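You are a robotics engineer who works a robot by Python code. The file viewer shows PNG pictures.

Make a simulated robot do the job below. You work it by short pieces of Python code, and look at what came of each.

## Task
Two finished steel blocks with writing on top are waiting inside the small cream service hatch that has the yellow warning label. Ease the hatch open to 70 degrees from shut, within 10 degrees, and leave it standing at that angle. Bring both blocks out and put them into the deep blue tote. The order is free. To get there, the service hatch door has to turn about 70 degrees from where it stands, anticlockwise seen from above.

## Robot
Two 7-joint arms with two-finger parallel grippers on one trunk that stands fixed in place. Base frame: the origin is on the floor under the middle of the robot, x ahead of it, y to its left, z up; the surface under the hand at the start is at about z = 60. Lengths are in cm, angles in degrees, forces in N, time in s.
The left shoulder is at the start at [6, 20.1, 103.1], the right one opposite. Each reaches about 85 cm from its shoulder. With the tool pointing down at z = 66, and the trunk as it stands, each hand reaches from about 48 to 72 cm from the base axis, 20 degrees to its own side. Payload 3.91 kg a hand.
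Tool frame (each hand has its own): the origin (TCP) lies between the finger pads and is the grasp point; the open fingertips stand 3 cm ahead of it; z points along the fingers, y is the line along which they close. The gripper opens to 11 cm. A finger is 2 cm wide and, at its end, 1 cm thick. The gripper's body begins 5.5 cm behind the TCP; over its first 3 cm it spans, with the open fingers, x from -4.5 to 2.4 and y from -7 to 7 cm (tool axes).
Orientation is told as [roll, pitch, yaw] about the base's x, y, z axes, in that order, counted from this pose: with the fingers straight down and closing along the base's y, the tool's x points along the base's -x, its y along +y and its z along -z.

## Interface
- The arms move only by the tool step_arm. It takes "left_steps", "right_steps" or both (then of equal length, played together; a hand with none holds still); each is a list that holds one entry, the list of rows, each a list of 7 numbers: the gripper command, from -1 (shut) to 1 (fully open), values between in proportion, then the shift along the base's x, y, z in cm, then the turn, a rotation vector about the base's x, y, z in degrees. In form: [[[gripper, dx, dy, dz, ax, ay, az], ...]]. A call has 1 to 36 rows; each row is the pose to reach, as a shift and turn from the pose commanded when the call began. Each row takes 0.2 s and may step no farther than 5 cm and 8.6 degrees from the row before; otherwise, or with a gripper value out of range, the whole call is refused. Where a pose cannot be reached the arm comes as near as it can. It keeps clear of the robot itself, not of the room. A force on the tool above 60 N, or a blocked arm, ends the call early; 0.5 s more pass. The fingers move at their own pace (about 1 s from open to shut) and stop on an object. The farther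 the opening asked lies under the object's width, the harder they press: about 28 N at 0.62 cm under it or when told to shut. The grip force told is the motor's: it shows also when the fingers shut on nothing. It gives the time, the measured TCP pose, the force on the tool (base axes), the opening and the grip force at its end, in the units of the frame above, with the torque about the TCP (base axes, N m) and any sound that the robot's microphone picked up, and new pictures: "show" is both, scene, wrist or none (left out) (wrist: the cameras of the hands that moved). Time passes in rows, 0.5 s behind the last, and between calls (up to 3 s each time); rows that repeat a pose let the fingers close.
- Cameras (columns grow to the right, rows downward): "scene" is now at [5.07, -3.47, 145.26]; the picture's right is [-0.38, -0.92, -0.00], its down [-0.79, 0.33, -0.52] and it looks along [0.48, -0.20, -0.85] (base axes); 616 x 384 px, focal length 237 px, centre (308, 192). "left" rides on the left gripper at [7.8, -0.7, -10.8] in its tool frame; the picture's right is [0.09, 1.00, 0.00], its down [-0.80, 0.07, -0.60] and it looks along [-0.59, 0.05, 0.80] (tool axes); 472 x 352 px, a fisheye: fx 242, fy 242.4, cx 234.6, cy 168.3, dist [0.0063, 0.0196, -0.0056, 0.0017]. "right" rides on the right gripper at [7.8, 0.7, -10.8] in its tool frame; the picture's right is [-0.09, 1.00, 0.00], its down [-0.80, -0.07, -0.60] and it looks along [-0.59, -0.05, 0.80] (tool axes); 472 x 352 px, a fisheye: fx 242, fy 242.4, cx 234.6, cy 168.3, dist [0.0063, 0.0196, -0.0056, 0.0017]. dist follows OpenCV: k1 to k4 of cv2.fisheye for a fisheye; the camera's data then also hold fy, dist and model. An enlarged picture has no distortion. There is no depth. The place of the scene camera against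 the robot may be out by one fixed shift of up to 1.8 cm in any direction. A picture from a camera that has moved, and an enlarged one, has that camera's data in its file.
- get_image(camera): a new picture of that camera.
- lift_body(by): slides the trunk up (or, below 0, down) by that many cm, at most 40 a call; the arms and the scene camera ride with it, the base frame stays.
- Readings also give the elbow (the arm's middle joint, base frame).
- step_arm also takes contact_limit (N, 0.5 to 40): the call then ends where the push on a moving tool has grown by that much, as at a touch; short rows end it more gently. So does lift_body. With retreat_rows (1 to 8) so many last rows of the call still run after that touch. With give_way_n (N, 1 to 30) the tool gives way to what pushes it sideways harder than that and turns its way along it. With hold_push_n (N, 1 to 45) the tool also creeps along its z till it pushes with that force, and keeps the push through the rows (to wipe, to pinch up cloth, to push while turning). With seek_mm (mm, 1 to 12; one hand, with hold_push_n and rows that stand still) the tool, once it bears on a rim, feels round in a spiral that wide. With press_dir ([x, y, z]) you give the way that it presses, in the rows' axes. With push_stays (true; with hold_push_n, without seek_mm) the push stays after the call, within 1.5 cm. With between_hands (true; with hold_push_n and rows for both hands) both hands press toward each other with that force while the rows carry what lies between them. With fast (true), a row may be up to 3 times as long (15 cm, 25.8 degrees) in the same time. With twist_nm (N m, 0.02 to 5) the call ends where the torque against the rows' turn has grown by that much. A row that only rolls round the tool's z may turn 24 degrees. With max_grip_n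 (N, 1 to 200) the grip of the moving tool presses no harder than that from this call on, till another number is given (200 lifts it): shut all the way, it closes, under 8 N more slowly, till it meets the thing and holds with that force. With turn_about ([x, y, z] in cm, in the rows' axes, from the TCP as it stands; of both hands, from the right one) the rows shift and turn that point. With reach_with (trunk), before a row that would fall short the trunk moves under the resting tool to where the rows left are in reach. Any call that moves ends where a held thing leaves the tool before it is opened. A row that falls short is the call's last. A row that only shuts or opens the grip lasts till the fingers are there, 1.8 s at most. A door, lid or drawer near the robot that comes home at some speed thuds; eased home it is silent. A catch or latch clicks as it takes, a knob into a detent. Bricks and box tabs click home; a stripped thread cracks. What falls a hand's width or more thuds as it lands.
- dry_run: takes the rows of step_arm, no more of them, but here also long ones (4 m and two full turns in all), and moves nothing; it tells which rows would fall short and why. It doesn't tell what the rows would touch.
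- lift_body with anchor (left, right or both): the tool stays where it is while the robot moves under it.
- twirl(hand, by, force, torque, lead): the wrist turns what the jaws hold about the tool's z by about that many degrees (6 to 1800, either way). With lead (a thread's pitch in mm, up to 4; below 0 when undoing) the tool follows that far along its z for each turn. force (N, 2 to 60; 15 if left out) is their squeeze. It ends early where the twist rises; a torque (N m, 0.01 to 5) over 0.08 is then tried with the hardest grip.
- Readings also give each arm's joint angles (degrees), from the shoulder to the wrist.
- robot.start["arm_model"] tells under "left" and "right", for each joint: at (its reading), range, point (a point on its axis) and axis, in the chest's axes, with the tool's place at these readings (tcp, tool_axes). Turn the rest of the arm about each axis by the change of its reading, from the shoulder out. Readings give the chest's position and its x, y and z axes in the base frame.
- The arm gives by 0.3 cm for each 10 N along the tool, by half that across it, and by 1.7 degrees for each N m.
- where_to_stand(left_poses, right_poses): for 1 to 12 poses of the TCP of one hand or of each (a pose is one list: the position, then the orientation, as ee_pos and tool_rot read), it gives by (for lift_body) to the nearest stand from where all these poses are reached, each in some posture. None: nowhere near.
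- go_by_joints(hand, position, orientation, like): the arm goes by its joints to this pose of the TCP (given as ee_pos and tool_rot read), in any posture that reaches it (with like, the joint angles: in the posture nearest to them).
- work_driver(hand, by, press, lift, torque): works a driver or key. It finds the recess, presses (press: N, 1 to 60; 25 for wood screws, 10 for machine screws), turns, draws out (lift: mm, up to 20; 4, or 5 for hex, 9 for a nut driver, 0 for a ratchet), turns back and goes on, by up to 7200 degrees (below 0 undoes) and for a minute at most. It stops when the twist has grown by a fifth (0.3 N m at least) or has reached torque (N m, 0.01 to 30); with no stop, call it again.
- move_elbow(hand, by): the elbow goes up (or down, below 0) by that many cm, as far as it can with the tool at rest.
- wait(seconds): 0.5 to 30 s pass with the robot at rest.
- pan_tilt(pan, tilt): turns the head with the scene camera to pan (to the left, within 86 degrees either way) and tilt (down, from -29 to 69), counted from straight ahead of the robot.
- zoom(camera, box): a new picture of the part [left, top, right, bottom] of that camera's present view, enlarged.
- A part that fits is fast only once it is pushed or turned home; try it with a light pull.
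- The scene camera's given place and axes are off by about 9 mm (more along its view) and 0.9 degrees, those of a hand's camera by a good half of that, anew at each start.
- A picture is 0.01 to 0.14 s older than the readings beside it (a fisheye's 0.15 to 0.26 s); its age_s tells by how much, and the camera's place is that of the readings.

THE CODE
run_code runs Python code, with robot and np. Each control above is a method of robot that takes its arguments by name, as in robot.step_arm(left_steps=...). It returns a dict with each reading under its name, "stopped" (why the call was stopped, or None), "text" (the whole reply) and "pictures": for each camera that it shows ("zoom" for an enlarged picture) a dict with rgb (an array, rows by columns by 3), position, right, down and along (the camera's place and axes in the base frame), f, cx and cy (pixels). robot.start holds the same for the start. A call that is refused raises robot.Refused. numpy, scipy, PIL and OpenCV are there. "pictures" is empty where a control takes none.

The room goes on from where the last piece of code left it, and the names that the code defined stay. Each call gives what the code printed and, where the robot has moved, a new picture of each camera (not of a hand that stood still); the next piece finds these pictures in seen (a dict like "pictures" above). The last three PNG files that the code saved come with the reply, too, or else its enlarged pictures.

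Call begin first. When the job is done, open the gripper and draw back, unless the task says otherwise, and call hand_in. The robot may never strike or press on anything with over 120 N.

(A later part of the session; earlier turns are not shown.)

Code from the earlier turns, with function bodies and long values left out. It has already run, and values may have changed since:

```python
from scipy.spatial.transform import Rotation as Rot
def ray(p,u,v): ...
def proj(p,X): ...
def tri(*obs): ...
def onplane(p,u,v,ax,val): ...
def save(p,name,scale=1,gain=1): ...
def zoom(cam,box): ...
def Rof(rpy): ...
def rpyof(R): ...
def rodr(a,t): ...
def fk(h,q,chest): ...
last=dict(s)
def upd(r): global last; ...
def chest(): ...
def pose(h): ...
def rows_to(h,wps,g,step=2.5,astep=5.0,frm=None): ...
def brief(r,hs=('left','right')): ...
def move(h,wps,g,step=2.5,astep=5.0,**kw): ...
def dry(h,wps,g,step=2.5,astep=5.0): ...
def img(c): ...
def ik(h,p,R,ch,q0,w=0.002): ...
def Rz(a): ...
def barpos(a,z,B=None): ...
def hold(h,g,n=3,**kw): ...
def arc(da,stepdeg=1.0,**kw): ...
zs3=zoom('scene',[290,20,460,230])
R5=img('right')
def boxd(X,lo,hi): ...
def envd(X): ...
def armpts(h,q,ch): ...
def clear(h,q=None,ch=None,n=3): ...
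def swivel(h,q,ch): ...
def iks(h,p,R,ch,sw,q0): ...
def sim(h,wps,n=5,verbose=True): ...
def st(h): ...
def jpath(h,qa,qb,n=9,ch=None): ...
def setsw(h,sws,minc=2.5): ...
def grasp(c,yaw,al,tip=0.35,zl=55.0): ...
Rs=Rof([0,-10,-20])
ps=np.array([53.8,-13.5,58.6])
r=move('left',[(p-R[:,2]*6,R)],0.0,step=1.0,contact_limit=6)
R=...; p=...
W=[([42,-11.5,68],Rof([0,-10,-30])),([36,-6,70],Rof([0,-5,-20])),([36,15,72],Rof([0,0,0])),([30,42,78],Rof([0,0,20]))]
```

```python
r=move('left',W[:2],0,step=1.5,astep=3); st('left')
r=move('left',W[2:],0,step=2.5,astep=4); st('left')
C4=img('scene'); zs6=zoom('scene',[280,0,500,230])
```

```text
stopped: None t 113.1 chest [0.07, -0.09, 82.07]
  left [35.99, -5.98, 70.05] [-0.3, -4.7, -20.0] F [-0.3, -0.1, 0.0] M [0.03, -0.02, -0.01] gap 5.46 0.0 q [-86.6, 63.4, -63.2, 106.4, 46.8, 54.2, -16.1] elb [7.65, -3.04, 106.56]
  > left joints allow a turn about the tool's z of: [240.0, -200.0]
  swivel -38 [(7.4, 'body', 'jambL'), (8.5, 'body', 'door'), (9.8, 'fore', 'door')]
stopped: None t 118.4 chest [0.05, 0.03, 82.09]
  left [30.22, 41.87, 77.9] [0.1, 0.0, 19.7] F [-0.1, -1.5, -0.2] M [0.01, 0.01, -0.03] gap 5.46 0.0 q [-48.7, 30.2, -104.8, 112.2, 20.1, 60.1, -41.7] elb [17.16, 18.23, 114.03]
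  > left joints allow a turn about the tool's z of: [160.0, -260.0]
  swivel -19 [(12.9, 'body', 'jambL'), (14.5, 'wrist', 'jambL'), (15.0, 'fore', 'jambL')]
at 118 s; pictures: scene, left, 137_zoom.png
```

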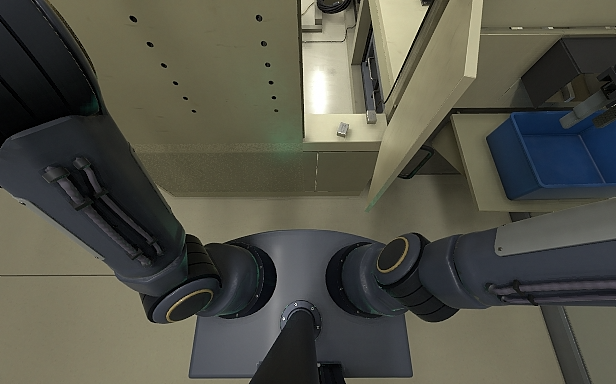

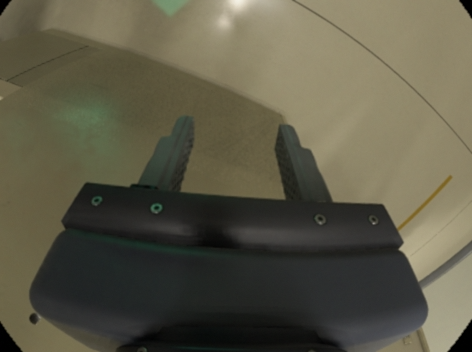

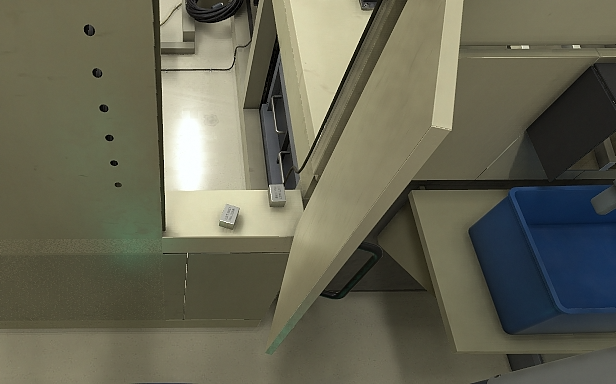

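```python
setsw('left',[10,35])
print('door top corners',tri((zs3,380,226),(zs6,432,125)),tri((zs3,394,228),(zs6,451,130)))
print('door bottom',tri((zs3,275,370),(zs6,267,353)))
print('block2 by scene',tri((zs3,287,214),(zs6,277,193)))
Ra=img('right'); za=zoom('right',[0,10,260,230])
r=move('right',[([30,-68,90],Rof([0,0,0]))],1)
Rb=img('right'); save(Rb,'rb.png',2,1.5)
```

```text
10 0.0 (12.6, 'body', 'jambL') 0.69
stopped: None t 119.8 chest [-0.04, -0.06, 82.26]
  left [30.34, 41.8, 77.87] [0.1, 0.1, 20.0] F [0.1, 0.3, 0.6] M [-0.03, 0.01, 0.0] gap 5.46 0.0 q [-62.1, 9.7, -100.9, 112.2, -7.6, 57.4, -14.5] elb [8.8, 27.01, 115.19]
  swivel 7 [(12.8, 'body', 'jambL'), (14.4, 'wrist', 'jambL'), (14.9, 'fore', 'jambL')]
35 0.01 (12.6, 'body', 'jambL') 0.91
stopped: None t 121.4 chest [-0.04, -0.04, 82.3]
  left [30.29, 41.85, 77.86] [0.2, -0.1, 19.7] F [0.2, -0.4, 0.6] M [-0.02, -0.02, 0.0] gap 5.46 0.1 q [-89.1, 2.5, -122.3, 112.4, -17.3, 58.8, -5.6] elb [6.12, 29.94, 114.61]
  swivel 16 [(12.9, 'body', 'jambL'), (14.5, 'wrist', 'jambL'), (15.0, 'fore', 'jambL')]
door top corners (array([ 24.4 , -16.56, 104.12]), array([0.06, 0.06])) (array([ 24.41, -17.97, 103.73]), array([0.02, 0.02]))
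door bottom (array([ 23.54, -16.66,  56.87]), array([0., 0.]))
block2 by scene (array([ 58.92, -22.23,  55.24]), array([0.01, 0.01]))
stopped: None t 124.0 chest [-0.03, -0.08, 82.3]
  right [30.14, -68.11, 90.11] [0.1, -0.2, 0.3] F [0.0, 0.0, -0.3] M [0.03, 0.02, 0.04] gap 10.94 0.0 q [50.5, 24.9, -10.9, 41.9, -5.2, 96.1, -61.2] elb [15.04, -40.85, 107.4]
  > right joints allow a turn about the tool's z of: [240.0, -110.0]
at 124 s; pictures: scene, right, rb.png
```

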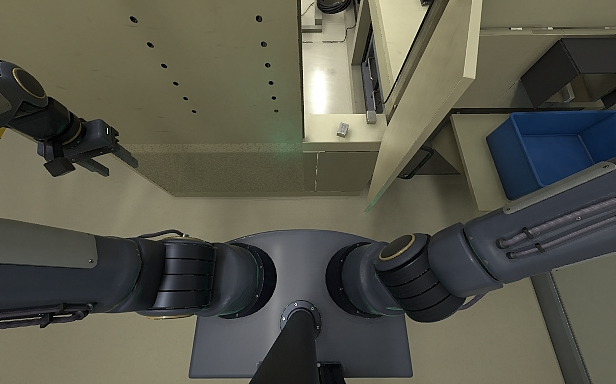

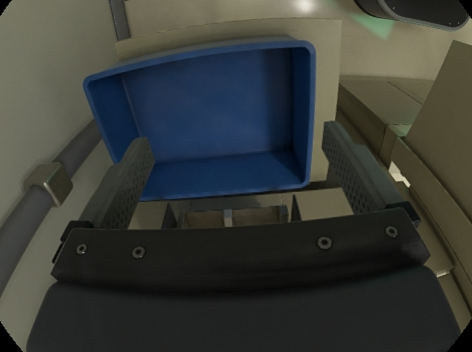

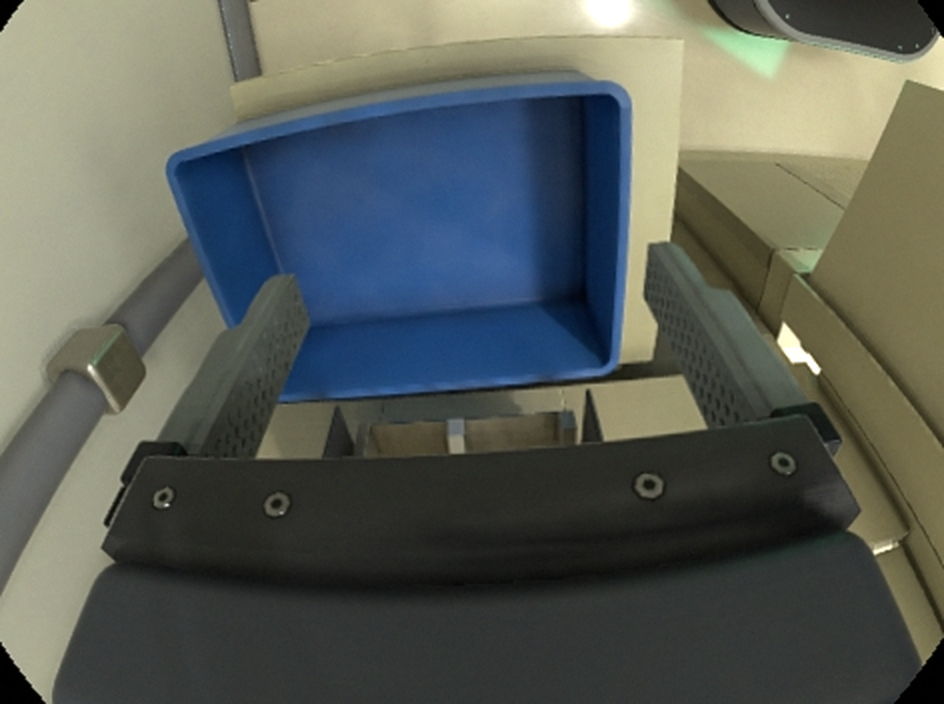

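```python
print('rim',tri((Rb,313,43),(Ra,186,39)),tri((Rb,308,186),(Ra,207,180)),tri((Rb,85,79),(Ra,16,90)))
print('floor',tri((Rb,292,149),(Ra,188,152)),tri((Rb,292,48),(Ra,172,50)),tri((Rb,122,73),(Ra,60,75)))
print('door bottom corner',tri((Rb,454,41),(R5,383,20)))
r=move('right',[([31,-50,98],Rof([0,0,0]))],0.1)
r=upd(robot.lift_body(by=14)); brief(r); st('right'); st('left')
W=[([33,-36,113],Rof([0,0,0])),([35,-22,113],None),([37,-8,113],None)]
sim('right',W); dry('right',W,0.1)
```

```text
rim (array([ 26.68, -57.84,  69.65]), array([0.07, 0.07])) (array([ 48.04, -57.81,  72.2 ]), array([0.17, 0.17])) (array([ 27.35, -88.99,  70.82]), array([0.03, 0.03]))
floor (array([ 43.16, -60.32,  69.86]), array([0.56, 0.56])) (array([ 27.81, -60.3 ,  68.11]), array([0.29, 0.29])) (array([ 29.52, -89.47,  57.57]), array([0.66, 0.66]))
door bottom corner (array([24.52, -8.76, 47.56]), array([0.27, 0.27]))
stopped: None t 126.2 chest [-0.05, -0.05, 82.3]
  right [31.14, -49.78, 98.11] [-0.3, 0.0, -0.4] F [-0.7, 0.4, -0.4] M [0.02, -0.01, 0.0] gap 6.09 0.1 q [28.7, 0.0, -2.9, 70.2, -17.4, 98.4, -35.4] elb [5.94, -31.73, 114.09]
  > right joints allow a turn about the tool's z of: [200.0, -130.0]
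stopped: None t 128.4 chest [0.14, 0.04, 96.25]
  left [30.18, 41.87, 91.82] [0.2, -0.1, 19.7] F [0.3, -0.8, 1.2] M [0.0, -0.01, 0.05] gap 5.46 0.1 q [-89.8, 2.5, -122.9, 112.4, -17.4, 58.8, -5.6] elb [6.21, 30.22, 128.58]
  right [31.11, -49.9, 112.05] [0.0, 0.1, -0.4] F [0.3, -0.6, -0.5] M [0.01, 0.0, 0.0] gap 6.09 0.1 q [24.5, 0.1, -7.3, 70.3, -17.3, 98.4, -35.6] elb [5.84, -31.67, 127.9]
  swivel -23 [(12.3, 'upper', 'door'), (18.1, 'wrist', 'bigdoor'), (18.5, 'body', 'bigdoor')]
  swivel 17 [(8.8, 'wrist', 'pipe'), (9.3, 'fore', 'pipe'), (9.8, 'neck', 'pipe')]
  sim [ 33. -36. 113.] 0.0 [ 13.  -6.   7.  83. -19. 100. -10.] sw -31 [(11.9, 'body', 'jambR'), (11.9, 'body', 'top'), (12.3, 'upper', 'door')]
  sim [ 35. -22. 113.] 0.0 [  2.  -0.  22.  87. -19. 100.  18.] sw -31 [(9.4, 'wrist', 'top'), (9.9, 'body', 'jambR'), (9.9, 'body', 'top')]
  sim [ 37.  -8. 113.] 0.0 [-14.  15.  30.  80. -22. 101.  43.] sw -34 [(7.4, 'wrist', 'top'), (7.9, 'body', 'top'), (7.9, 'fore', 'top')]
  worst (7.4, 'wrist', 'top')
18 every row is in reach
at 128 s; pictures: scene, right, left
```

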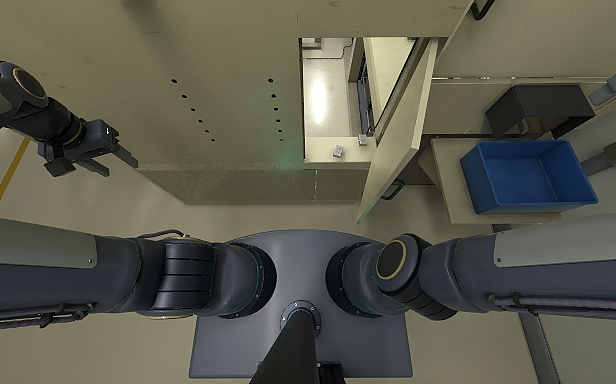

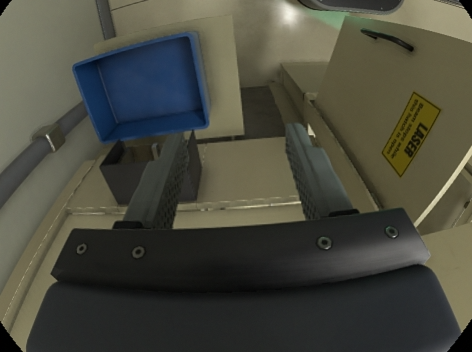

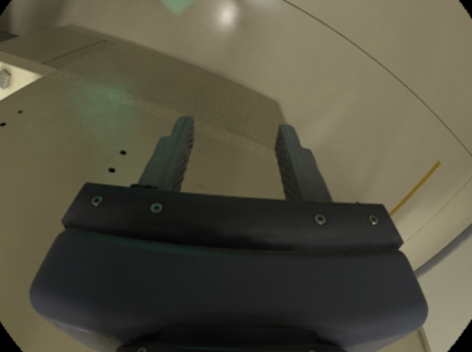

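```python
Rc=seen['right']; zc1=zoom('right',[60,10,230,160])
r=move('right',[([33,-36,114],Rof([0,0,0]))],1); st('right')
Rd=img('right'); save(Rd,'rd.png',2,1.4)
r=move('right',[([33,-21,115],Rof([0,0,0]))],1); st('right')
Re=img('right'); save(Re,'re.png',2,1.4)
```

```text
stopped: None t 130.8 chest [0.13, 0.07, 96.25]
  right [32.78, -36.21, 113.85] [-0.2, 0.2, 0.1] F [0.2, -0.8, 0.4] M [0.02, 0.02, 0.0] gap 11.0 0.1 q [12.4, -5.9, 7.1, 81.6, -19.9, 101.8, -9.9] elb [2.53, -30.99, 127.88]
  > right joints allow a turn about the tool's z of: [180.0, -160.0]
  swivel -31 [(12.3, 'body', 'jambR'), (12.3, 'body', 'top'), (12.4, 'upper', 'door')]
stopped: None t 132.7 chest [0.14, 0.09, 96.25]
  right [33.08, -20.79, 115.03] [0.0, -0.2, 0.0] F [0.1, -0.5, 0.9] M [0.01, -0.01, -0.01] gap 11.0 0.0 q [-0.2, -2.2, 24.0, 85.7, -17.9, 103.9, 21.0] elb [4.75, -31.67, 127.99]
  > right joints allow a turn about the tool's z of: [150.0, -190.0]
  swivel -32 [(11.5, 'wrist', 'top'), (11.9, 'body', 'top'), (12.0, 'body', 'jambR')]
at 133 s; pictures: scene, right, rd.png, re.png
```

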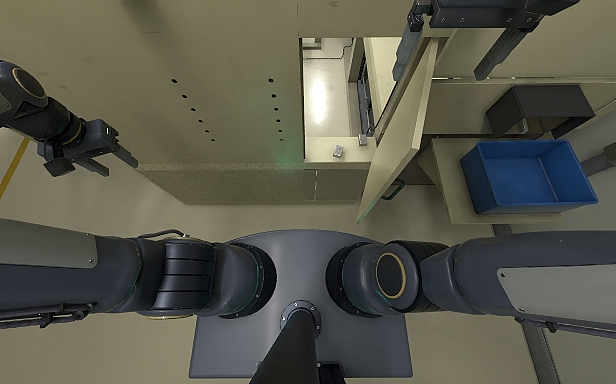

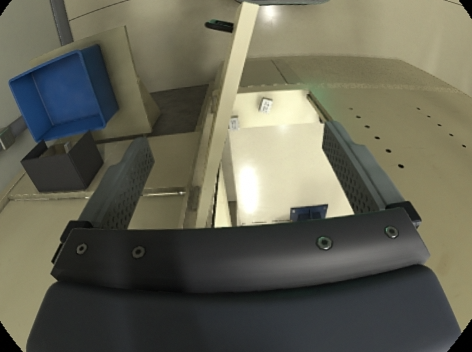

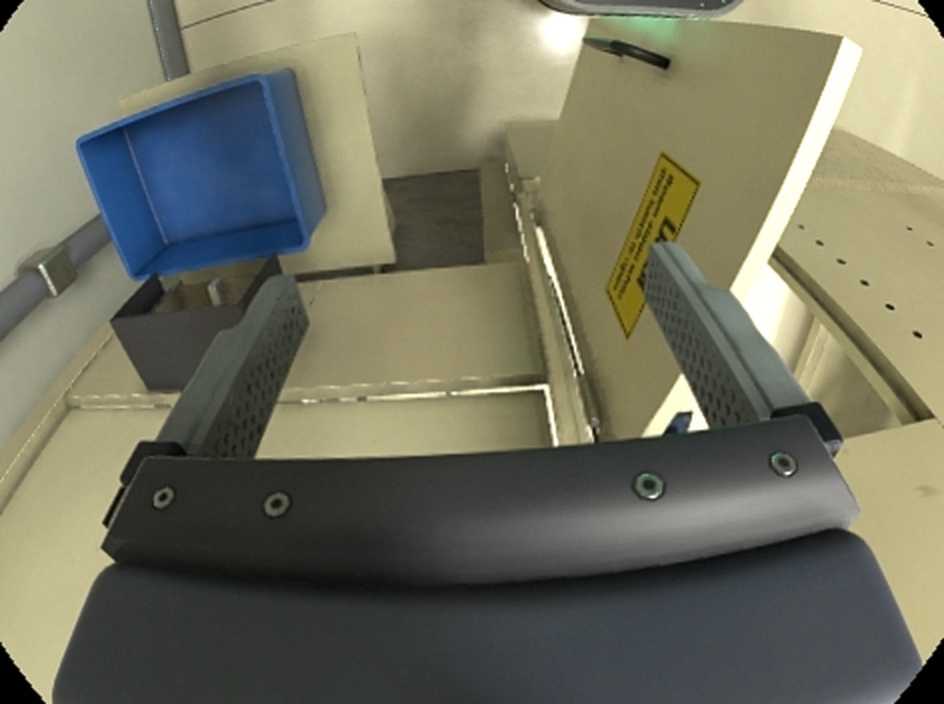

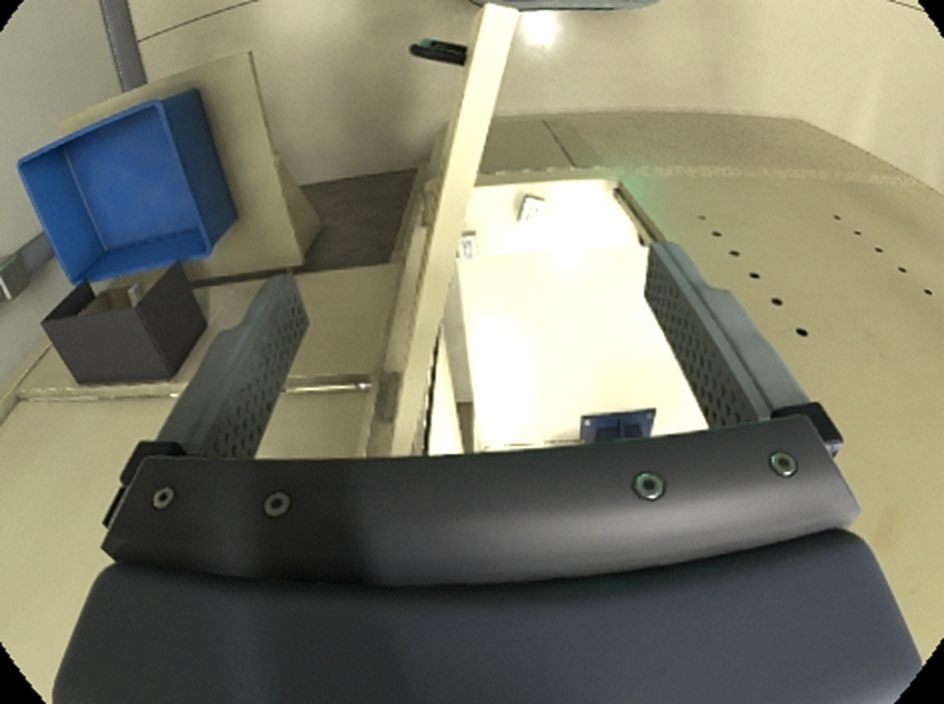

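```python
def t2(a,b): return tri((Rd,a[0]/2-.25,a[1]/2-.25),(Re,b[0]/2-.25,b[1]/2-.25))
print('door top outer',t2((843,36),(486,4)),'inner',t2((862,49),(520,11)))
zt=t2((843,36),(486,4))[0][2]
E=np.array([onplane(Re,u/2,v/2,2,zt) for u,v in [(519,14),(494,110),(466,215),(445,300),(411,452)]]); print(E)
print('angle',np.degrees(np.arctan2(E[-1,0]-E[0,0],E[0,1]-E[-1,1])))
print('tote rim',t2((262,77),(161,101)),t2((307,249),(209,254)),t2((78,141),(19,162)),t2((134,279),(72,283)))
print('tote floor far',t2((126,128),(64,148)),t2((166,246),(105,254)))
print('tote outer bottom',t2((293,70),(197,90)),t2((325,208),(236,218)))
print('black box',t2((113,320),(43,324)),t2((277,256),(180,262)),t2((146,388),(78,381)))
for sw in (0,25,40):
    q,e=iks('right',np.array([38,-8,113.]),Rof([0,0,0]),chest(),sw,np.array(last['right_joint angles'],float));print(sw,e,q.round(),fk('right',q,chest())[2][3],clear('right',q))
```

```text
door top outer (array([ 24.35, -19.54, 105.84]), array([0.05, 0.05])) inner (array([ 24.73, -18.25, 105.77]), array([0.06, 0.06]))
[[ 24.81 -18.29 105.84]
 [ 28.7  -19.54 105.84]
 [ 33.31 -21.1  105.84]
 [ 37.68 -22.54 105.84]
 [ 48.95 -26.12 105.84]]
angle 72.02755340779748
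tote rim (array([ 26.67, -60.03,  68.75]), array([0.09, 0.09])) (array([ 48.46, -58.31,  71.34]), array([0.18, 0.18])) (array([ 27.35, -89.76,  69.99]), array([0.09, 0.09])) (array([ 48.65, -86.77,  72.28]), array([0.19, 0.19]))
tote floor far (array([ 28.49, -87.37,  61.63]), array([0.02, 0.02])) (array([ 48.7 , -87.21,  61.81]), array([0., 0.]))
tote outer bottom (array([ 26.91, -58.94,  60.88]), array([0.09, 0.09])) (array([ 47.49, -58.7 ,  60.28]), array([0.11, 0.11]))
black box (array([ 47.32, -79.47,  86.22]), array([0.05, 0.05])) (array([ 47.43, -60.99,  74.72]), array([0.13, 0.13])) (array([ 58.81, -81.68,  84.77]), array([0.17, 0.17]))
0 0.00020053982128535107 [-76.  22. -57.  78.  -0.  97.  20.] [  8.96 -18.84 129.97] [(6.4, 'wrist', 'top'), (6.9, 'body', 'top'), (6.9, 'fore', 'top')]
25 0.00017795720031117841 [-86.  37. -85.  78.  17.  99.   4.] [  7.26 -10.24 128.68] [(6.4, 'wrist', 'top'), (6.9, 'body', 'top'), (6.9, 'fore', 'top')]
40 0.00015343990488245467 [-86.  46. -97.  78.  26. 103.  -5.] [  7.66  -5.29 126.75] [(6.4, 'wrist', 'top'), (6.9, 'body', 'top'), (6.9, 'fore', 'top')]
at 133 s; pictures: none, as the robot has not moved
```

```python
def envd(X):
    X=np.atleast_2d(X);o={}
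    o['jambL']=boxd(X,[49.4,-0.1,0],[53,90,200])
    o['top']=boxd(X,[49.4,-30,103],[53,0,200])
    o['jambR']=boxd(X,[49.4,-30.5,0],[62,-28.0,200])
    o['ledge']=boxd(X,[49.4,-30,0],[61.5,1,55.4])
    Y=(X-np.array([50.9,-28.5,0]))@Rz(71.5)
    o['door']=np.minimum(boxd(Y,[-0.9,0,55],[1.5,28.2,105.5]),boxd(Y,[-5,23,75],[0,24.4,88.5]))
    o['pipe']=boxd(X,[39,24,118],[50,33,200])
    o['bigdoor']=boxd(X,[54,-120,0],[70,-30,200])
    o['black']=boxd(X,[47,-82,73],[60,-60,87])
    o['tote']=np.min([boxd(X,a,b) for a,b in [([26.3,-89.5,60],[28,-58,71]),([47.5,-89.5,60],[49.5,-58,71]),([26.3,-60.2,60],[49.5,-58,71]),([26.3,-89.5,60],[49.5,-86.8,71])]],0)
    return o
def simq(h,q,ch,wps,n=5):
    pp,Rp,_=fk(h,q,ch);worst=(99,)
    for p,R in wps:
        p=np.array(p,float);R=Rp if R is None else R;rv=Rot.from_matrix(R@Rp.T).as_rotvec()
        for f in np.linspace(0,1,n+1)[1:]:
            q,e=ik(h,pp+(p-pp)*f,Rot.from_rotvec(rv*f).as_matrix()@Rp,ch,q)
            c=clear(h,q,ch);worst=min(worst,c[0])
        print('  sim',p,round(e,2),q.round(),'sw',round(swivel(h,q,ch)),'elb',fk(h,q,ch)[2][3].round(),c)
        pp,Rp=p,R
    print('  worst',worst);return q
ch=chest();q=np.array(last['right_joint angles'],float)
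q1=simq('right',q,ch,[([37,-8,114],Rof([0,0,0])),([39,-7,100],Rof([0,-5,0])),([40,-7,90],Rof([0,-10,0]))])
pg1,Rg1=grasp((53.95,-13.7),-20,10,0.15,55.45)
for sw in (20,30,40):
    q2,e=iks('right',np.array([40,-7,90.]),Rof([0,-10,0]),ch,sw,q1); print(sw,e,q2.round(),fk('right',q2,ch)[2][3])
    simq('right',q2,ch,[([41,-8,80],None),([43,-10,70],Rof([0,-10,-15])),(pg1-7*Rg1[:,2],Rg1),(pg1,Rg1)])
```

```text
sim [ 37.  -8. 114.] 0.0 [-14.  16.  31.  78. -22. 103.  43.] sw -35 elb [ 15. -29. 128.] [(7.4, 'wrist', 'top'), (7.9, 'body', 'top'), (7.9, 'fore', 'top')]
  sim [ 39.  -7. 100.] 0.0 [-10.  18.  28. 101. -28.  74.  48.] sw -30 elb [ 16. -29. 127.] [(6.4, 'body', 'jambL'), (6.4, 'body', 'top'), (7.2, 'wrist', 'top')]
  sim [40. -7. 90.] 0.0 [-10.  25.  23. 113. -41.  54.  57.] sw -29 elb [ 20. -28. 126.] [(5.9, 'body', 'jambL'), (7.0, 'body', 'top'), (7.1, 'fore', 'door')]
  worst (5.9, 'body', 'jambL')
20 0.000194944325117979 [-78.  41. -67. 113.  22.  46.   3.] [ 10.58  -7.99 127.61]
  sim [41. -8. 80.] 0.0 [-61.  49. -51. 117.  31.  28.  -7.] sw 18 elb [ 18.  -6. 125.] [(5.0, 'body', 'jambL'), (6.8, 'body', 'door'), (7.3, 'wrist', 'top')]
  sim [ 43. -10.  70.] 0.0 [-46.  62. -40. 113.  42.  15.  -4.] sw 16 elb [ 27.  -5. 118.] [(4.2, 'body', 'jambL'), (4.5, 'upper', 'door'), (6.3, 'body', 'door')]
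  sim [ 52.45 -13.15  65.62] 0.0 [-35.  74. -43.  92.  42.  24.  -0.] sw 23 elb [ 33.  -6. 112.] [(1.7, 'upper', 'door'), (5.0, 'body', 'jambL'), (5.0, 'fore', 'top')]
  sim [ 53.59 -13.57  58.73] 0.0 [-28.  82. -39.  84.  43.  20.  -1.] sw 22 elb [ 36.  -7. 106.] [(0.5, 'upper', 'door'), (5.4, 'body', 'jambL'), (6.3, 'elbow', 'top')]
  worst (0.5, 'upper', 'door')
30 0.00020725148044712592 [-82.  49. -75. 113.  34.  50.  -8.] [  9.61  -3.75 125.78]
  sim [41. -8. 80.] 0.0 [-66.  55. -59. 117.  45.  33. -18.] sw 26 elb [ 17.  -3. 123.] [(5.0, 'body', 'jambL'), (6.8, 'body', 'door'), (7.3, 'wrist', 'top')]
  sim [ 43. -10.  70.] 0.0 [-50.  66. -46. 113.  59.  20. -17.] sw 24 elb [ 26.  -2. 117.] [(4.2, 'body', 'jambL'), (6.0, 'upper', 'door'), (6.3, 'body', 'door')]
  sim [ 52.45 -13.15  65.62] 0.0 [-39.  78. -51.  92.  56.  29. -10.] sw 32 elb [ 32.  -3. 110.] [(3.4, 'upper', 'door'), (5.0, 'body', 'jambL'), (5.8, 'fore', 'top')]
  sim [ 53.59 -13.57  58.73] 0.0 [-32.  86. -47.  84.  59.  25. -12.] sw 30 elb [ 35.  -4. 104.] [(2.2, 'upper', 'door'), (5.4, 'body', 'jambL'), (5.9, 'fore', 'jambL')]
  worst (2.2, 'upper', 'door')
40 0.00020895043656454903 [-84.  57. -82. 113.  44.  56. -16.] [  9.06   0.22 123.3 ]
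  sim [41. -8. 80.] 0.0 [-70.  62. -67. 117.  57.  39. -27.] sw 36 elb [ 16.   1. 121.] [(5.0, 'body', 'jambL'), (6.8, 'body', 'door'), (7.3, 'wrist', 'top')]
  sim [ 43. -10.  70.] 0.0 [-56.  73. -55. 113.  73.  29. -26.] sw 35 elb [ 24.   2. 115.] [(4.2, 'body', 'jambL'), (6.3, 'body', 'door'), (7.9, 'upper', 'door')]
  sim [ 52.45 -13.15  65.62] 0.0 [-43.  84. -59.  92.  69.  36. -17.] sw 42 elb [ 31.   0. 108.] [(5.0, 'body', 'jambL'), (5.1, 'upper', 'door'), (5.5, 'fore', 'jambL')]
  sim [ 53.59 -13.57  58.73] 0.0 [-36.  92. -55.  84.  72.  32. -18.] sw 41 elb [ 33.  -1. 102.] [(3.8, 'upper', 'door'), (5.2, 'fore', 'jambL'), (5.4, 'body', 'jambL')]
  worst (3.8, 'body', 'jambL')
at 133 s; pictures: none, as the robot has not moved
```

```python
r=move('right',[([37,-7,114],Rof([0,0,0])),([39,-6,100],Rof([0,-5,0]))],0.1,step=2); st('right')
r=move('right',[([39.5,-6,91],Rof([0,-10,0]))],0.1,step=1.5); st('right')
setsw('right',[-16,-4,10,22])
```

```text
stopped: None t 136.4 chest [0.11, 0.08, 96.32]
  right [38.94, -6.05, 100.02] [0.0, -5.0, -0.2] F [0.1, -0.5, 0.8] M [0.02, -0.01, -0.01] gap 5.98 0.0 q [-6.4, 20.5, 35.8, 99.8, -31.2, 75.9, 51.8] elb [17.61, -29.72, 126.43]
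  > right joints allow a turn about the tool's z of: [130.0, -250.0]
  swivel -33 [(6.5, 'body', 'jambL'), (6.5, 'body', 'top'), (7.4, 'wrist', 'top')]
stopped: None t 138.3 chest [0.12, 0.09, 96.32]
  right [39.77, -5.97, 91.02] [-0.1, -10.0, 0.2] F [1.0, 0.3, -0.1] M [0.0, 0.04, 0.03] gap 5.98 0.2 q [-7.0, 25.5, 30.2, 111.9, -42.4, 57.4, 60.4] elb [20.72, -28.82, 125.42]
  > right joints allow a turn about the tool's z of: [120.0, -250.0]
  swivel -32 [(6.3, 'body', 'jambL'), (7.1, 'upper', 'door'), (7.3, 'body', 'top')]
-16 0.0 (6.2, 'body', 'jambL') 0.7
stopped: None t 140.0 chest [0.11, 0.09, 96.32]
  right [39.82, -5.97, 91.06] [-0.2, -9.7, 0.2] F [0.4, 0.3, 0.7] M [0.02, -0.02, 0.0] gap 5.98 0.0 q [-35.0, 23.1, -4.5, 111.5, -27.0, 50.5, 47.2] elb [16.67, -23.79, 128.28]
  swivel -17 [(6.2, 'body', 'jambL'), (7.2, 'body', 'top'), (7.7, 'neck', 'top')]
-4 0.0 (6.2, 'body', 'jambL') 0.52
stopped: None t 141.3 chest [0.21, 0.06, 96.17]
  right [39.82, -5.98, 91.06] [-0.3, -10.1, 0.2] F [-0.5, 0.0, 0.0] M [-0.02, 0.02, 0.0] gap 5.98 0.0 q [-57.2, 25.9, -32.1, 111.7, -12.5, 46.8, 34.5] elb [13.74, -18.76, 129.06]
  swivel -5 [(6.1, 'body', 'jambL'), (7.2, 'body', 'top'), (7.7, 'neck', 'top')]
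10 0.0 (6.1, 'body', 'jambL') 0.6
stopped: None t 142.5 chest [0.21, 0.06, 96.21]
  right [39.78, -5.95, 91.04] [-0.4, -10.0, 0.2] F [-1.4, 0.1, -0.2] M [-0.01, 0.0, -0.03] gap 5.98 0.0 q [-72.6, 33.0, -53.3, 111.7, 4.8, 46.1, 19.2] elb [11.49, -13.36, 128.77]
  swivel 8 [(6.2, 'body', 'jambL'), (7.2, 'body', 'top'), (7.8, 'neck', 'top')]
22 0.0 (6.2, 'body', 'jambL') 0.4
stopped: None t 144.0 chest [0.21, 0.08, 96.18]
  right [39.8, -5.89, 90.96] [-0.4, -9.7, 0.2] F [-0.4, -0.5, -0.4] M [0.01, -0.02, -0.03] gap 5.98 0.0 q [-80.2, 41.0, -66.4, 111.5, 19.6, 48.6, 6.1] elb [9.97, -8.35, 127.57]
  swivel 20 [(6.2, 'body', 'jambL'), (7.2, 'body', 'top'), (7.7, 'neck', 'top')]
at 144 s; pictures: scene, right
```

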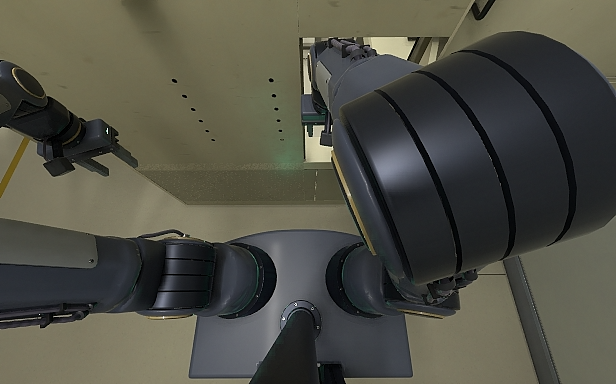

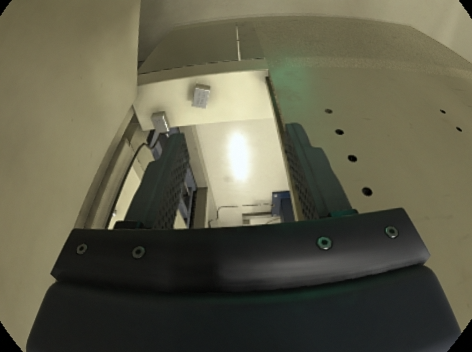

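```python
zr5=zoom('right',[130,60,250,160])
sim('right',[([41.5,-8,78],Rof([0,-10,-8]))])
r=move('right',[([41.5,-8,78],Rof([0,-10,-8]))],0.1,step=1.2); st('right')
setsw('right',[33,46])
q=np.array(last['right_joint angles'],float)
simq('right',q,chest(),[([44,-11,69],Rof([0,-10,-18])),(pg1-7*Rg1[:,2],Rg1),(pg1,Rg1)])
```

```text
sim [41.5 -8.  78. ] 0.0 [-60.  53. -50. 116.  33.  26.   0.] sw 19 [(3.8, 'body', 'jambL'), (7.3, 'body', 'door'), (7.4, 'wrist', 'top')]
  worst (3.8, 'body', 'jambL')
stopped: None t 147.1 chest [0.23, 0.08, 96.19]
  right [41.32, -8.06, 78.05] [0.2, -10.2, -7.9] F [-0.3, 0.2, 1.0] M [0.02, 0.02, 0.0] gap 5.98 0.0 q [-59.7, 52.3, -49.4, 117.1, 32.6, 25.6, 0.7] elb [19.58, -5.72, 123.72]
  > right joints allow a turn about the tool's z of: [200.0, -250.0]
  swivel 18 [(4.0, 'body', 'jambL'), (7.1, 'body', 'door'), (7.7, 'wrist', 'top')]
33 0.0 (4.0, 'body', 'jambL') 0.54
stopped: None t 148.2 chest [0.23, 0.08, 96.18]
  right [41.31, -8.04, 78.04] [0.1, -10.0, -8.0] F [-0.1, -0.1, 0.5] M [0.02, 0.0, -0.02] gap 5.98 0.1 q [-66.3, 60.1, -59.7, 116.9, 51.4, 32.8, -14.5] elb [17.69, -0.95, 121.28]
  swivel 30 [(4.0, 'body', 'jambL'), (7.2, 'body', 'door'), (7.6, 'wrist', 'top')]
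46 0.0 (4.0, 'body', 'jambL') 0.47
stopped: None t 149.2 chest [0.06, 0.13, 96.37]
  right [41.17, -8.02, 78.1] [0.1, -10.0, -7.9] F [0.8, 0.1, -0.1] M [0.03, 0.0, 0.03] gap 5.98 0.1 q [-71.1, 69.2, -68.8, 116.9, 64.8, 41.9, -24.0] elb [16.45, 3.94, 117.99]
  swivel 42 [(4.1, 'body', 'jambL'), (7.3, 'body', 'door'), (7.7, 'wrist', 'top')]
  sim [ 44. -11.  69.] 0.0 [-56.  79. -59. 111.  78.  34. -27.] sw 41 elb [ 24.   4. 112.] [(5.1, 'body', 'jambL'), (5.9, 'body', 'door'), (7.9, 'wrist', 'door')]
  sim [ 52.45 -13.15  65.62] 0.0 [-44.  87. -62.  92.  73.  39. -18.] sw 46 elb [ 30.   2. 106.] [(5.0, 'body', 'jambL'), (5.3, 'fore', 'jambL'), (5.7, 'upper', 'door')]
  sim [ 53.59 -13.57  58.73] 0.0 [-38.  94. -58.  84.  77.  35. -19.] sw 46 elb [ 32.   0. 101.] [(4.5, 'upper', 'door'), (5.0, 'fore', 'jambL'), (5.4, 'body', 'jambL')]
  worst (3.7, 'body', 'jambL')
at 149 s; pictures: scene, right, 163_zoom.png
```

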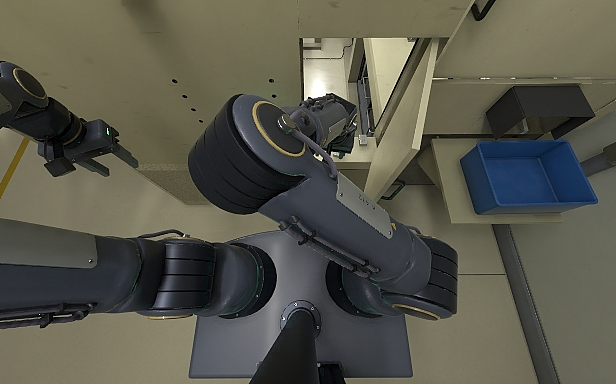

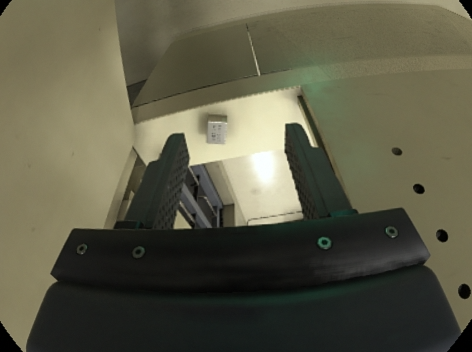

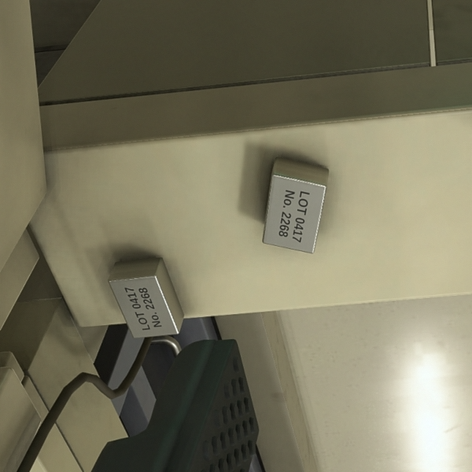

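```python
r=move('right',[([44,-11.5,69],Rof([0,-10,-18]))],0.1,step=1.0,contact_limit=8); st('right')
zr6=zoom('right',[160,70,300,200])
if r['stopped'] is None and clear('right')[0][0]>3.5:
    r=move('right',[(pg1-7*Rg1[:,2],Rg1)],0.1,step=1.0,contact_limit=8); st('right')
    zr7=zoom('right',[165,60,305,200])
```

```text
stopped: None t 153.8 chest [0.14, 0.14, 96.19]
  right [44.25, -11.75, 68.91] [0.0, -10.2, -18.0] F [1.2, 0.0, -0.6] M [0.0, -0.03, 0.03] gap 5.98 0.0 q [-55.5, 77.7, -58.8, 111.6, 78.1, 32.9, -28.0] elb [24.48, 2.9, 112.14]
  > right joints allow a turn about the tool's z of: [200.0, -270.0]
  swivel 40 [(5.5, 'body', 'door'), (5.5, 'body', 'jambL'), (7.5, 'wrist', 'door')]
stopped: None t 158.3 chest [0.27, 0.12, 96.12]
  right [52.3, -13.0, 65.82] [0.1, -9.8, -20.0] F [0.4, -0.2, 0.6] M [0.02, -0.02, -0.02] gap 5.98 0.1 q [-45.3, 86.0, -62.1, 92.6, 72.6, 39.5, -17.8] elb [29.82, 1.85, 106.79]
  > right joints allow a turn about the tool's z of: [190.0, -250.0]
  swivel 46 [(4.6, 'body', 'jambL'), (5.1, 'fore', 'jambL'), (5.7, 'upper', 'door')]
at 158 s; pictures: scene, right, 169_zoom.png, 171_zoom.png
```

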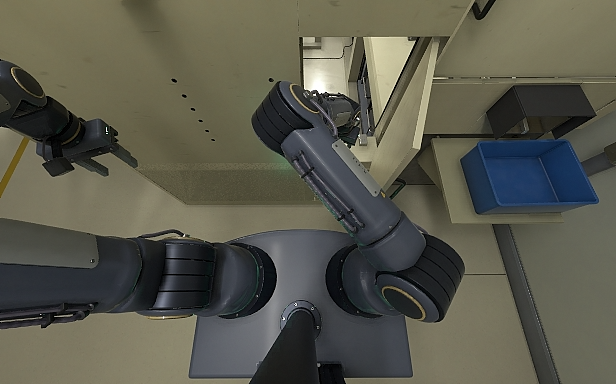

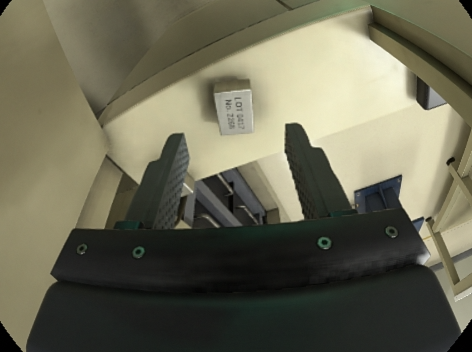

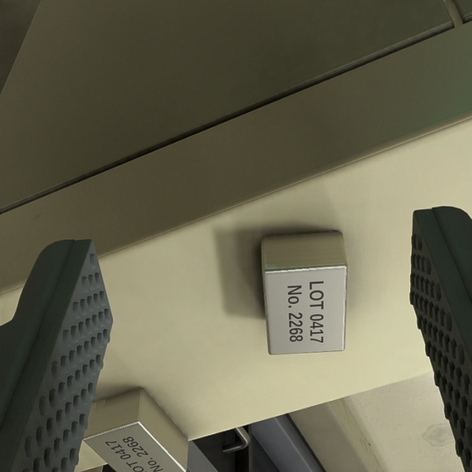

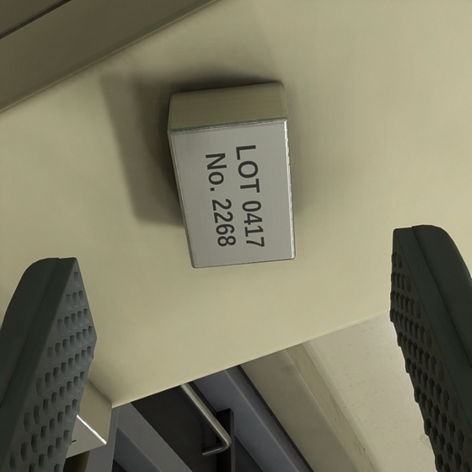

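```python
p,R=pose('right'); g=last['right_finger_gap']/2
print([proj(zr7,p+R@np.array([1,y,3])) for y in (-g,g)],'seen (77,258),(393,229)')
A=[(286,119),(295,259),(193,267),(169,131)];B=[(346,266),(344,351),(270,354),(263,271)];C=[(326,185),(313,252),(263,243),(272,173)]
T=np.array([tri((zr7,*a),(zr6,*b),(zr5,*c))[0] for a,b,c in zip(A,B,C)]);print(T,T.mean(0))
T=np.array([onplane(zr7,*a,2,57.45) for a in A]);print(T,T.mean(0),np.degrees(np.arctan2(*(T[1]-T[0])[1::-1])),np.degrees(np.arctan2(*(T[2]-T[3])[1::-1])))
T2=np.array([onplane(zr5,*a,2,57.45) for a in [(178,333),(134,338),(109,280),(155,275)]]);print(T2,T2.mean(0))
print(np.array([onplane(zr5,*a,2,57.45) for a in C]).mean(0))
```

```text
[array([ 85.07, 245.95]), array([377.92, 221.56])] seen (77,258),(393,229)
[[ 51.93 -11.41  58.63]
 [ 55.57 -12.68  59.06]
 [ 55.08 -15.5   58.5 ]
 [ 51.18 -14.18  58.31]] [ 53.44 -13.44  58.63]
[[ 52.72 -11.58  57.45]
 [ 56.98 -13.03  57.45]
 [ 55.92 -15.9   57.45]
 [ 51.72 -14.42  57.45]] [ 54.34 -13.73  57.45] -18.76796409945773 -19.412426929720528
[[ 61.48 -22.6   57.45]
 [ 61.62 -25.5   57.45]
 [ 57.25 -25.59  57.45]
 [ 57.15 -22.74  57.45]] [ 59.37 -24.11  57.45]
[ 53.94 -13.78  57.45]
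at 158 s; pictures: none, as the robot has not moved
```

```python
pg1,Rg1=grasp((54.0,-13.7),-19.3,10,0.25,55.45); print(pg1)
r=move('right',[(pg1-2.5*Rg1[:,2],Rg1)],0.0,step=0.8,contact_limit=5); st('right')
z=zoom('right',[165,80,305,220])
if r['stopped'] is None:
    r=move('right',[(pg1,Rg1)],0.0,step=0.3,contact_limit=3); st('right')
    r=upd(robot.wait(seconds=0.6)); print(r['right_mean force'],r['right_ee_pos'])
    z=zoom('right',[165,90,305,230])
```

```text
[ 53.62 -13.57  58.83]
stopped: None t 160.7 chest [0.27, 0.11, 96.12]
  right [53.34, -13.47, 61.1] [0.2, -9.9, -19.7] F [0.2, 0.2, 0.2] M [-0.01, -0.02, 0.0] gap 5.48 0.0 q [-40.2, 90.1, -58.3, 88.0, 74.8, 35.3, -19.8] elb [31.49, 0.15, 103.5]
  > right joints allow a turn about the tool's z of: [190.0, -250.0]
  swivel 44 [(4.7, 'upper', 'door'), (5.1, 'fore', 'jambL'), (5.2, 'body', 'jambL')]
stopped: None t 162.7 chest [0.09, 0.06, 95.99]
  right [53.53, -13.37, 58.86] [-0.5, -10.1, -19.0] F [0.6, 0.2, 0.3] M [-0.01, 0.0, 0.0] gap 5.48 0.1 q [-39.0, 93.5, -58.0, 85.2, 76.2, 34.6, -19.6] elb [32.12, 0.68, 101.33]
  > right joints allow a turn about the tool's z of: [190.0, -250.0]
  swivel 45 [(4.7, 'upper', 'door'), (4.8, 'fore', 'jambL'), (5.0, 'body', 'jambL')]
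[-0.24, -0.18, -0.02] [53.53, -13.38, 58.88]
at 163 s; pictures: scene, right, 174_zoom.png, 177_zoom.png
```

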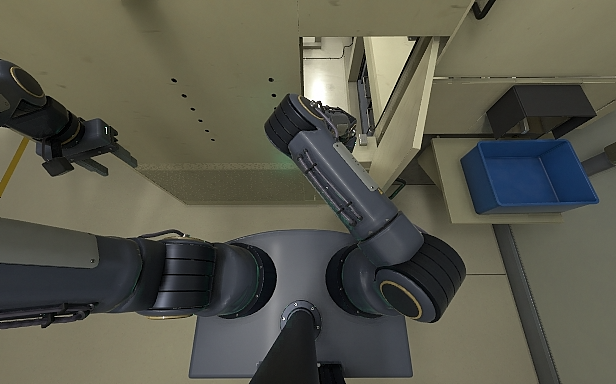

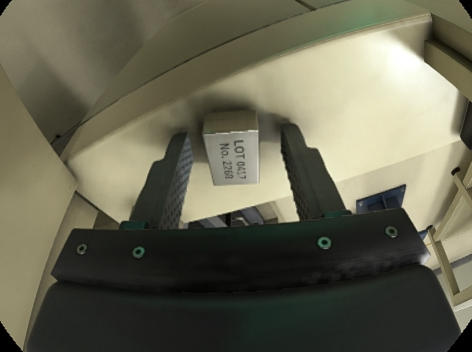

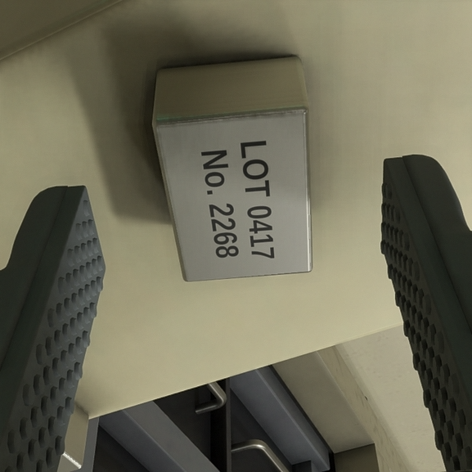

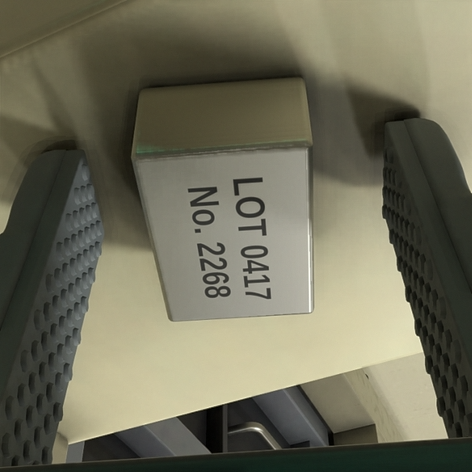

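```python
r=upd(robot.step_arm(right_steps=[[[0,-0.05,-0.18,-0.05,0,0,0]]*2])); brief(r,('right',))
r=hold('right',-1,5); print(r.get('right_mean force'))
pk1=pose('right'); zg=zoom('right',[165,90,305,230])
p,R=pose('right')
r=move('right',[(p+[-0.3,0,2.5],R)],-1,step=0.5)
r=upd(robot.wait(seconds=0.6)); print(r['right_mean force'])
z=zoom('right',[165,90,305,230])
q=np.array(last['right_joint angles'],float)
q=simq('right',q,chest(),[([52,-13.3,65],None),([44,-11.7,69],Rof([0,-10,-18])),([41.3,-8.5,78],Rof([0,-10,-8]))])
```

```text
stopped: None t 163.9 chest [0.09, 0.06, 95.99]
  right [53.51, -13.52, 58.8] [-0.5, -10.2, -19.0] F [-0.4, -0.3, -0.4] M [0.01, -0.01, 0.02] gap 5.48 0.0 q [-38.7, 93.4, -57.9, 85.4, 76.4, 34.4, -20.2] elb [32.22, 0.2, 101.39]
  > right joints allow a turn about the tool's z of: [190.0, -250.0]
stopped: None t 165.7 chest [0.1, 0.06, 95.99]
  right [53.49, -13.57, 58.82] [-0.3, -10.5, -19.0] F [-0.1, -0.7, -0.4] M [-0.02, -0.02, -0.03] gap 2.94 28.2 q [-38.6, 93.2, -57.6, 85.5, 76.6, 34.0, -20.6] elb [32.28, 0.09, 101.39]
  > right joints allow a turn about the tool's z of: [190.0, -250.0]
[-0.04, -0.05, 0.0]
stopped: None t 167.3 chest [0.1, 0.06, 95.99]
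  right [53.22, -13.55, 61.44] [-0.3, -10.5, -19.0] F [-0.5, -0.1, -2.2] M [0.01, 0.01, 0.02] gap 2.94 28.2 q [-40.5, 89.9, -58.6, 88.6, 74.9, 35.1, -20.6] elb [31.46, 0.55, 103.73]
  > right joints allow a turn about the tool's z of: [190.0, -250.0]
[0.1, -0.08, -2.17]
  sim [ 52.  -13.3  65. ] 0.0 [-44.  86. -60.  93.  73.  37. -20.] sw 45 elb [ 30.   1. 106.] [(5.1, 'body', 'jambL'), (5.6, 'upper', 'door'), (5.7, 'fore', 'jambL')]
  sim [ 44.  -11.7  69. ] 0.0 [-55.  77. -59. 112.  77.  33. -28.] sw 40 elb [ 25.   3. 112.] [(5.2, 'body', 'door'), (5.8, 'body', 'jambL'), (7.2, 'wrist', 'door')]
  sim [41.3 -8.5 78. ] 0.0 [-70.  68. -69. 117.  64.  42. -24.] sw 42 elb [ 17.   4. 118.] [(4.2, 'body', 'jambL'), (6.7, 'body', 'door'), (7.6, 'wrist', 'top')]
  worst (4.0, 'body', 'jambL')
at 168 s; pictures: scene, right, 181_zoom.png, 184_zoom.png
```

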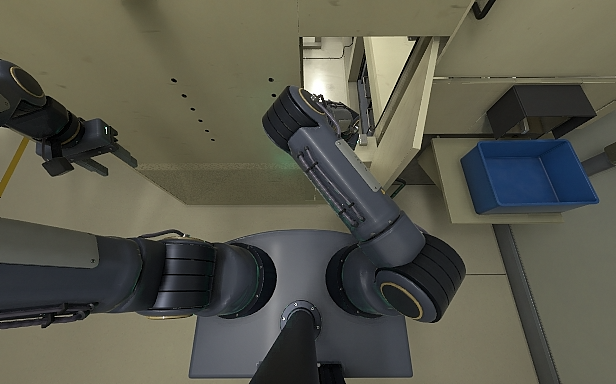

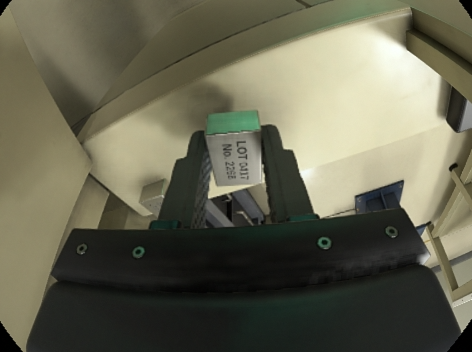

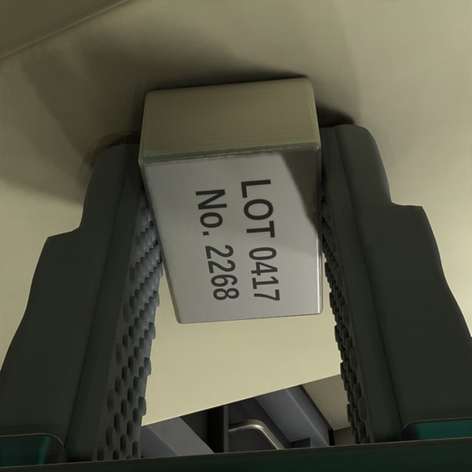

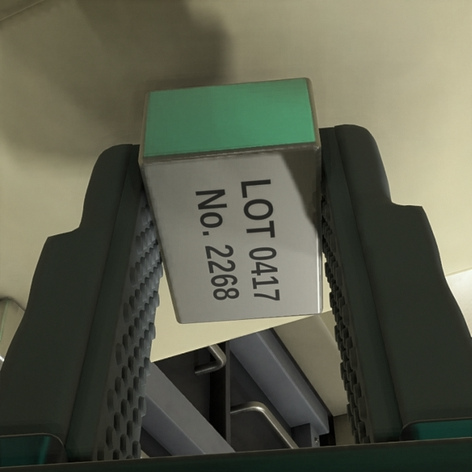

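```python
r=move('right',[([52,-13.3,65],None),([44,-11.7,69],Rof([0,-10,-18]))],-1,step=1.0,contact_limit=8); st('right')
assert r['stopped'] is None
r=move('right',[([41.3,-8.3,78],Rof([0,-10,-8]))],-1,step=1.2); st('right')
setsw('right',[30,17])
sim('right',[([39.8,-6,91],Rof([0,-10,0]))])
dry('right',[([39.8,-6,91],Rof([0,-10,0]))],-1,step=1.2)
```

```text
stopped: None t 173.4 chest [0.09, 0.02, 96.35]
  right [44.09, -11.87, 68.92] [-0.2, -10.1, -18.1] F [-0.8, -0.3, -1.7] M [0.0, 0.03, 0.02] gap 2.94 27.7 q [-55.3, 77.6, -58.7, 111.9, 78.5, 32.6, -28.8] elb [24.96, 3.03, 112.67]
  > right joints allow a turn about the tool's z of: [200.0, -270.0]
  swivel 40 [(5.1, 'body', 'door'), (5.8, 'body', 'jambL'), (7.2, 'wrist', 'door')]
stopped: None t 175.7 chest [0.08, 0.02, 96.31]
  right [41.25, -8.33, 78.02] [0.3, -9.5, -7.9] F [0.1, -0.3, -2.4] M [0.01, 0.01, 0.01] gap 2.94 27.5 q [-70.7, 68.9, -68.7, 117.1, 64.6, 42.1, -24.4] elb [16.28, 3.42, 117.65]
  > right joints allow a turn about the tool's z of: [200.0, -250.0]
  swivel 42 [(4.3, 'body', 'jambL'), (6.9, 'body', 'door'), (7.7, 'wrist', 'top')]
30 0.0 (4.1, 'body', 'jambL') 0.27
stopped: None t 176.7 chest [0.08, 0.02, 96.37]
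  right [41.27, -8.34, 78.02] [0.0, -9.4, -7.9] F [0.1, -0.1, -1.8] M [-0.02, 0.01, -0.02] gap 2.94 28.1 q [-65.2, 59.0, -58.6, 116.8, 49.2, 32.3, -13.2] elb [18.32, -1.18, 121.72]
  swivel 29 [(4.2, 'body', 'jambL'), (6.9, 'body', 'door'), (7.5, 'wrist', 'top')]
17 0.0 (4.1, 'body', 'jambL') 0.34
stopped: None t 177.8 chest [0.09, 0.0, 96.34]
  right [41.31, -8.39, 78.03] [0.4, -9.3, -7.9] F [-0.5, -0.7, -1.5] M [-0.01, 0.03, 0.0] gap 2.94 28.2 q [-57.7, 51.0, -47.5, 116.8, 28.9, 25.8, 3.2] elb [19.85, -6.45, 124.1]
  swivel 16 [(4.3, 'body', 'jambL'), (6.8, 'body', 'door'), (7.5, 'wrist', 'top')]
  sim [39.8 -6.  91. ] 0.0 [-78.  39. -63. 112.  16.  47.   9.] sw 16 [(6.1, 'body', 'jambL'), (7.2, 'body', 'top'), (7.7, 'neck', 'top')]
  worst (4.3, 'body', 'jambL')
12 every row is in reach
at 178 s; pictures: scene, right
```

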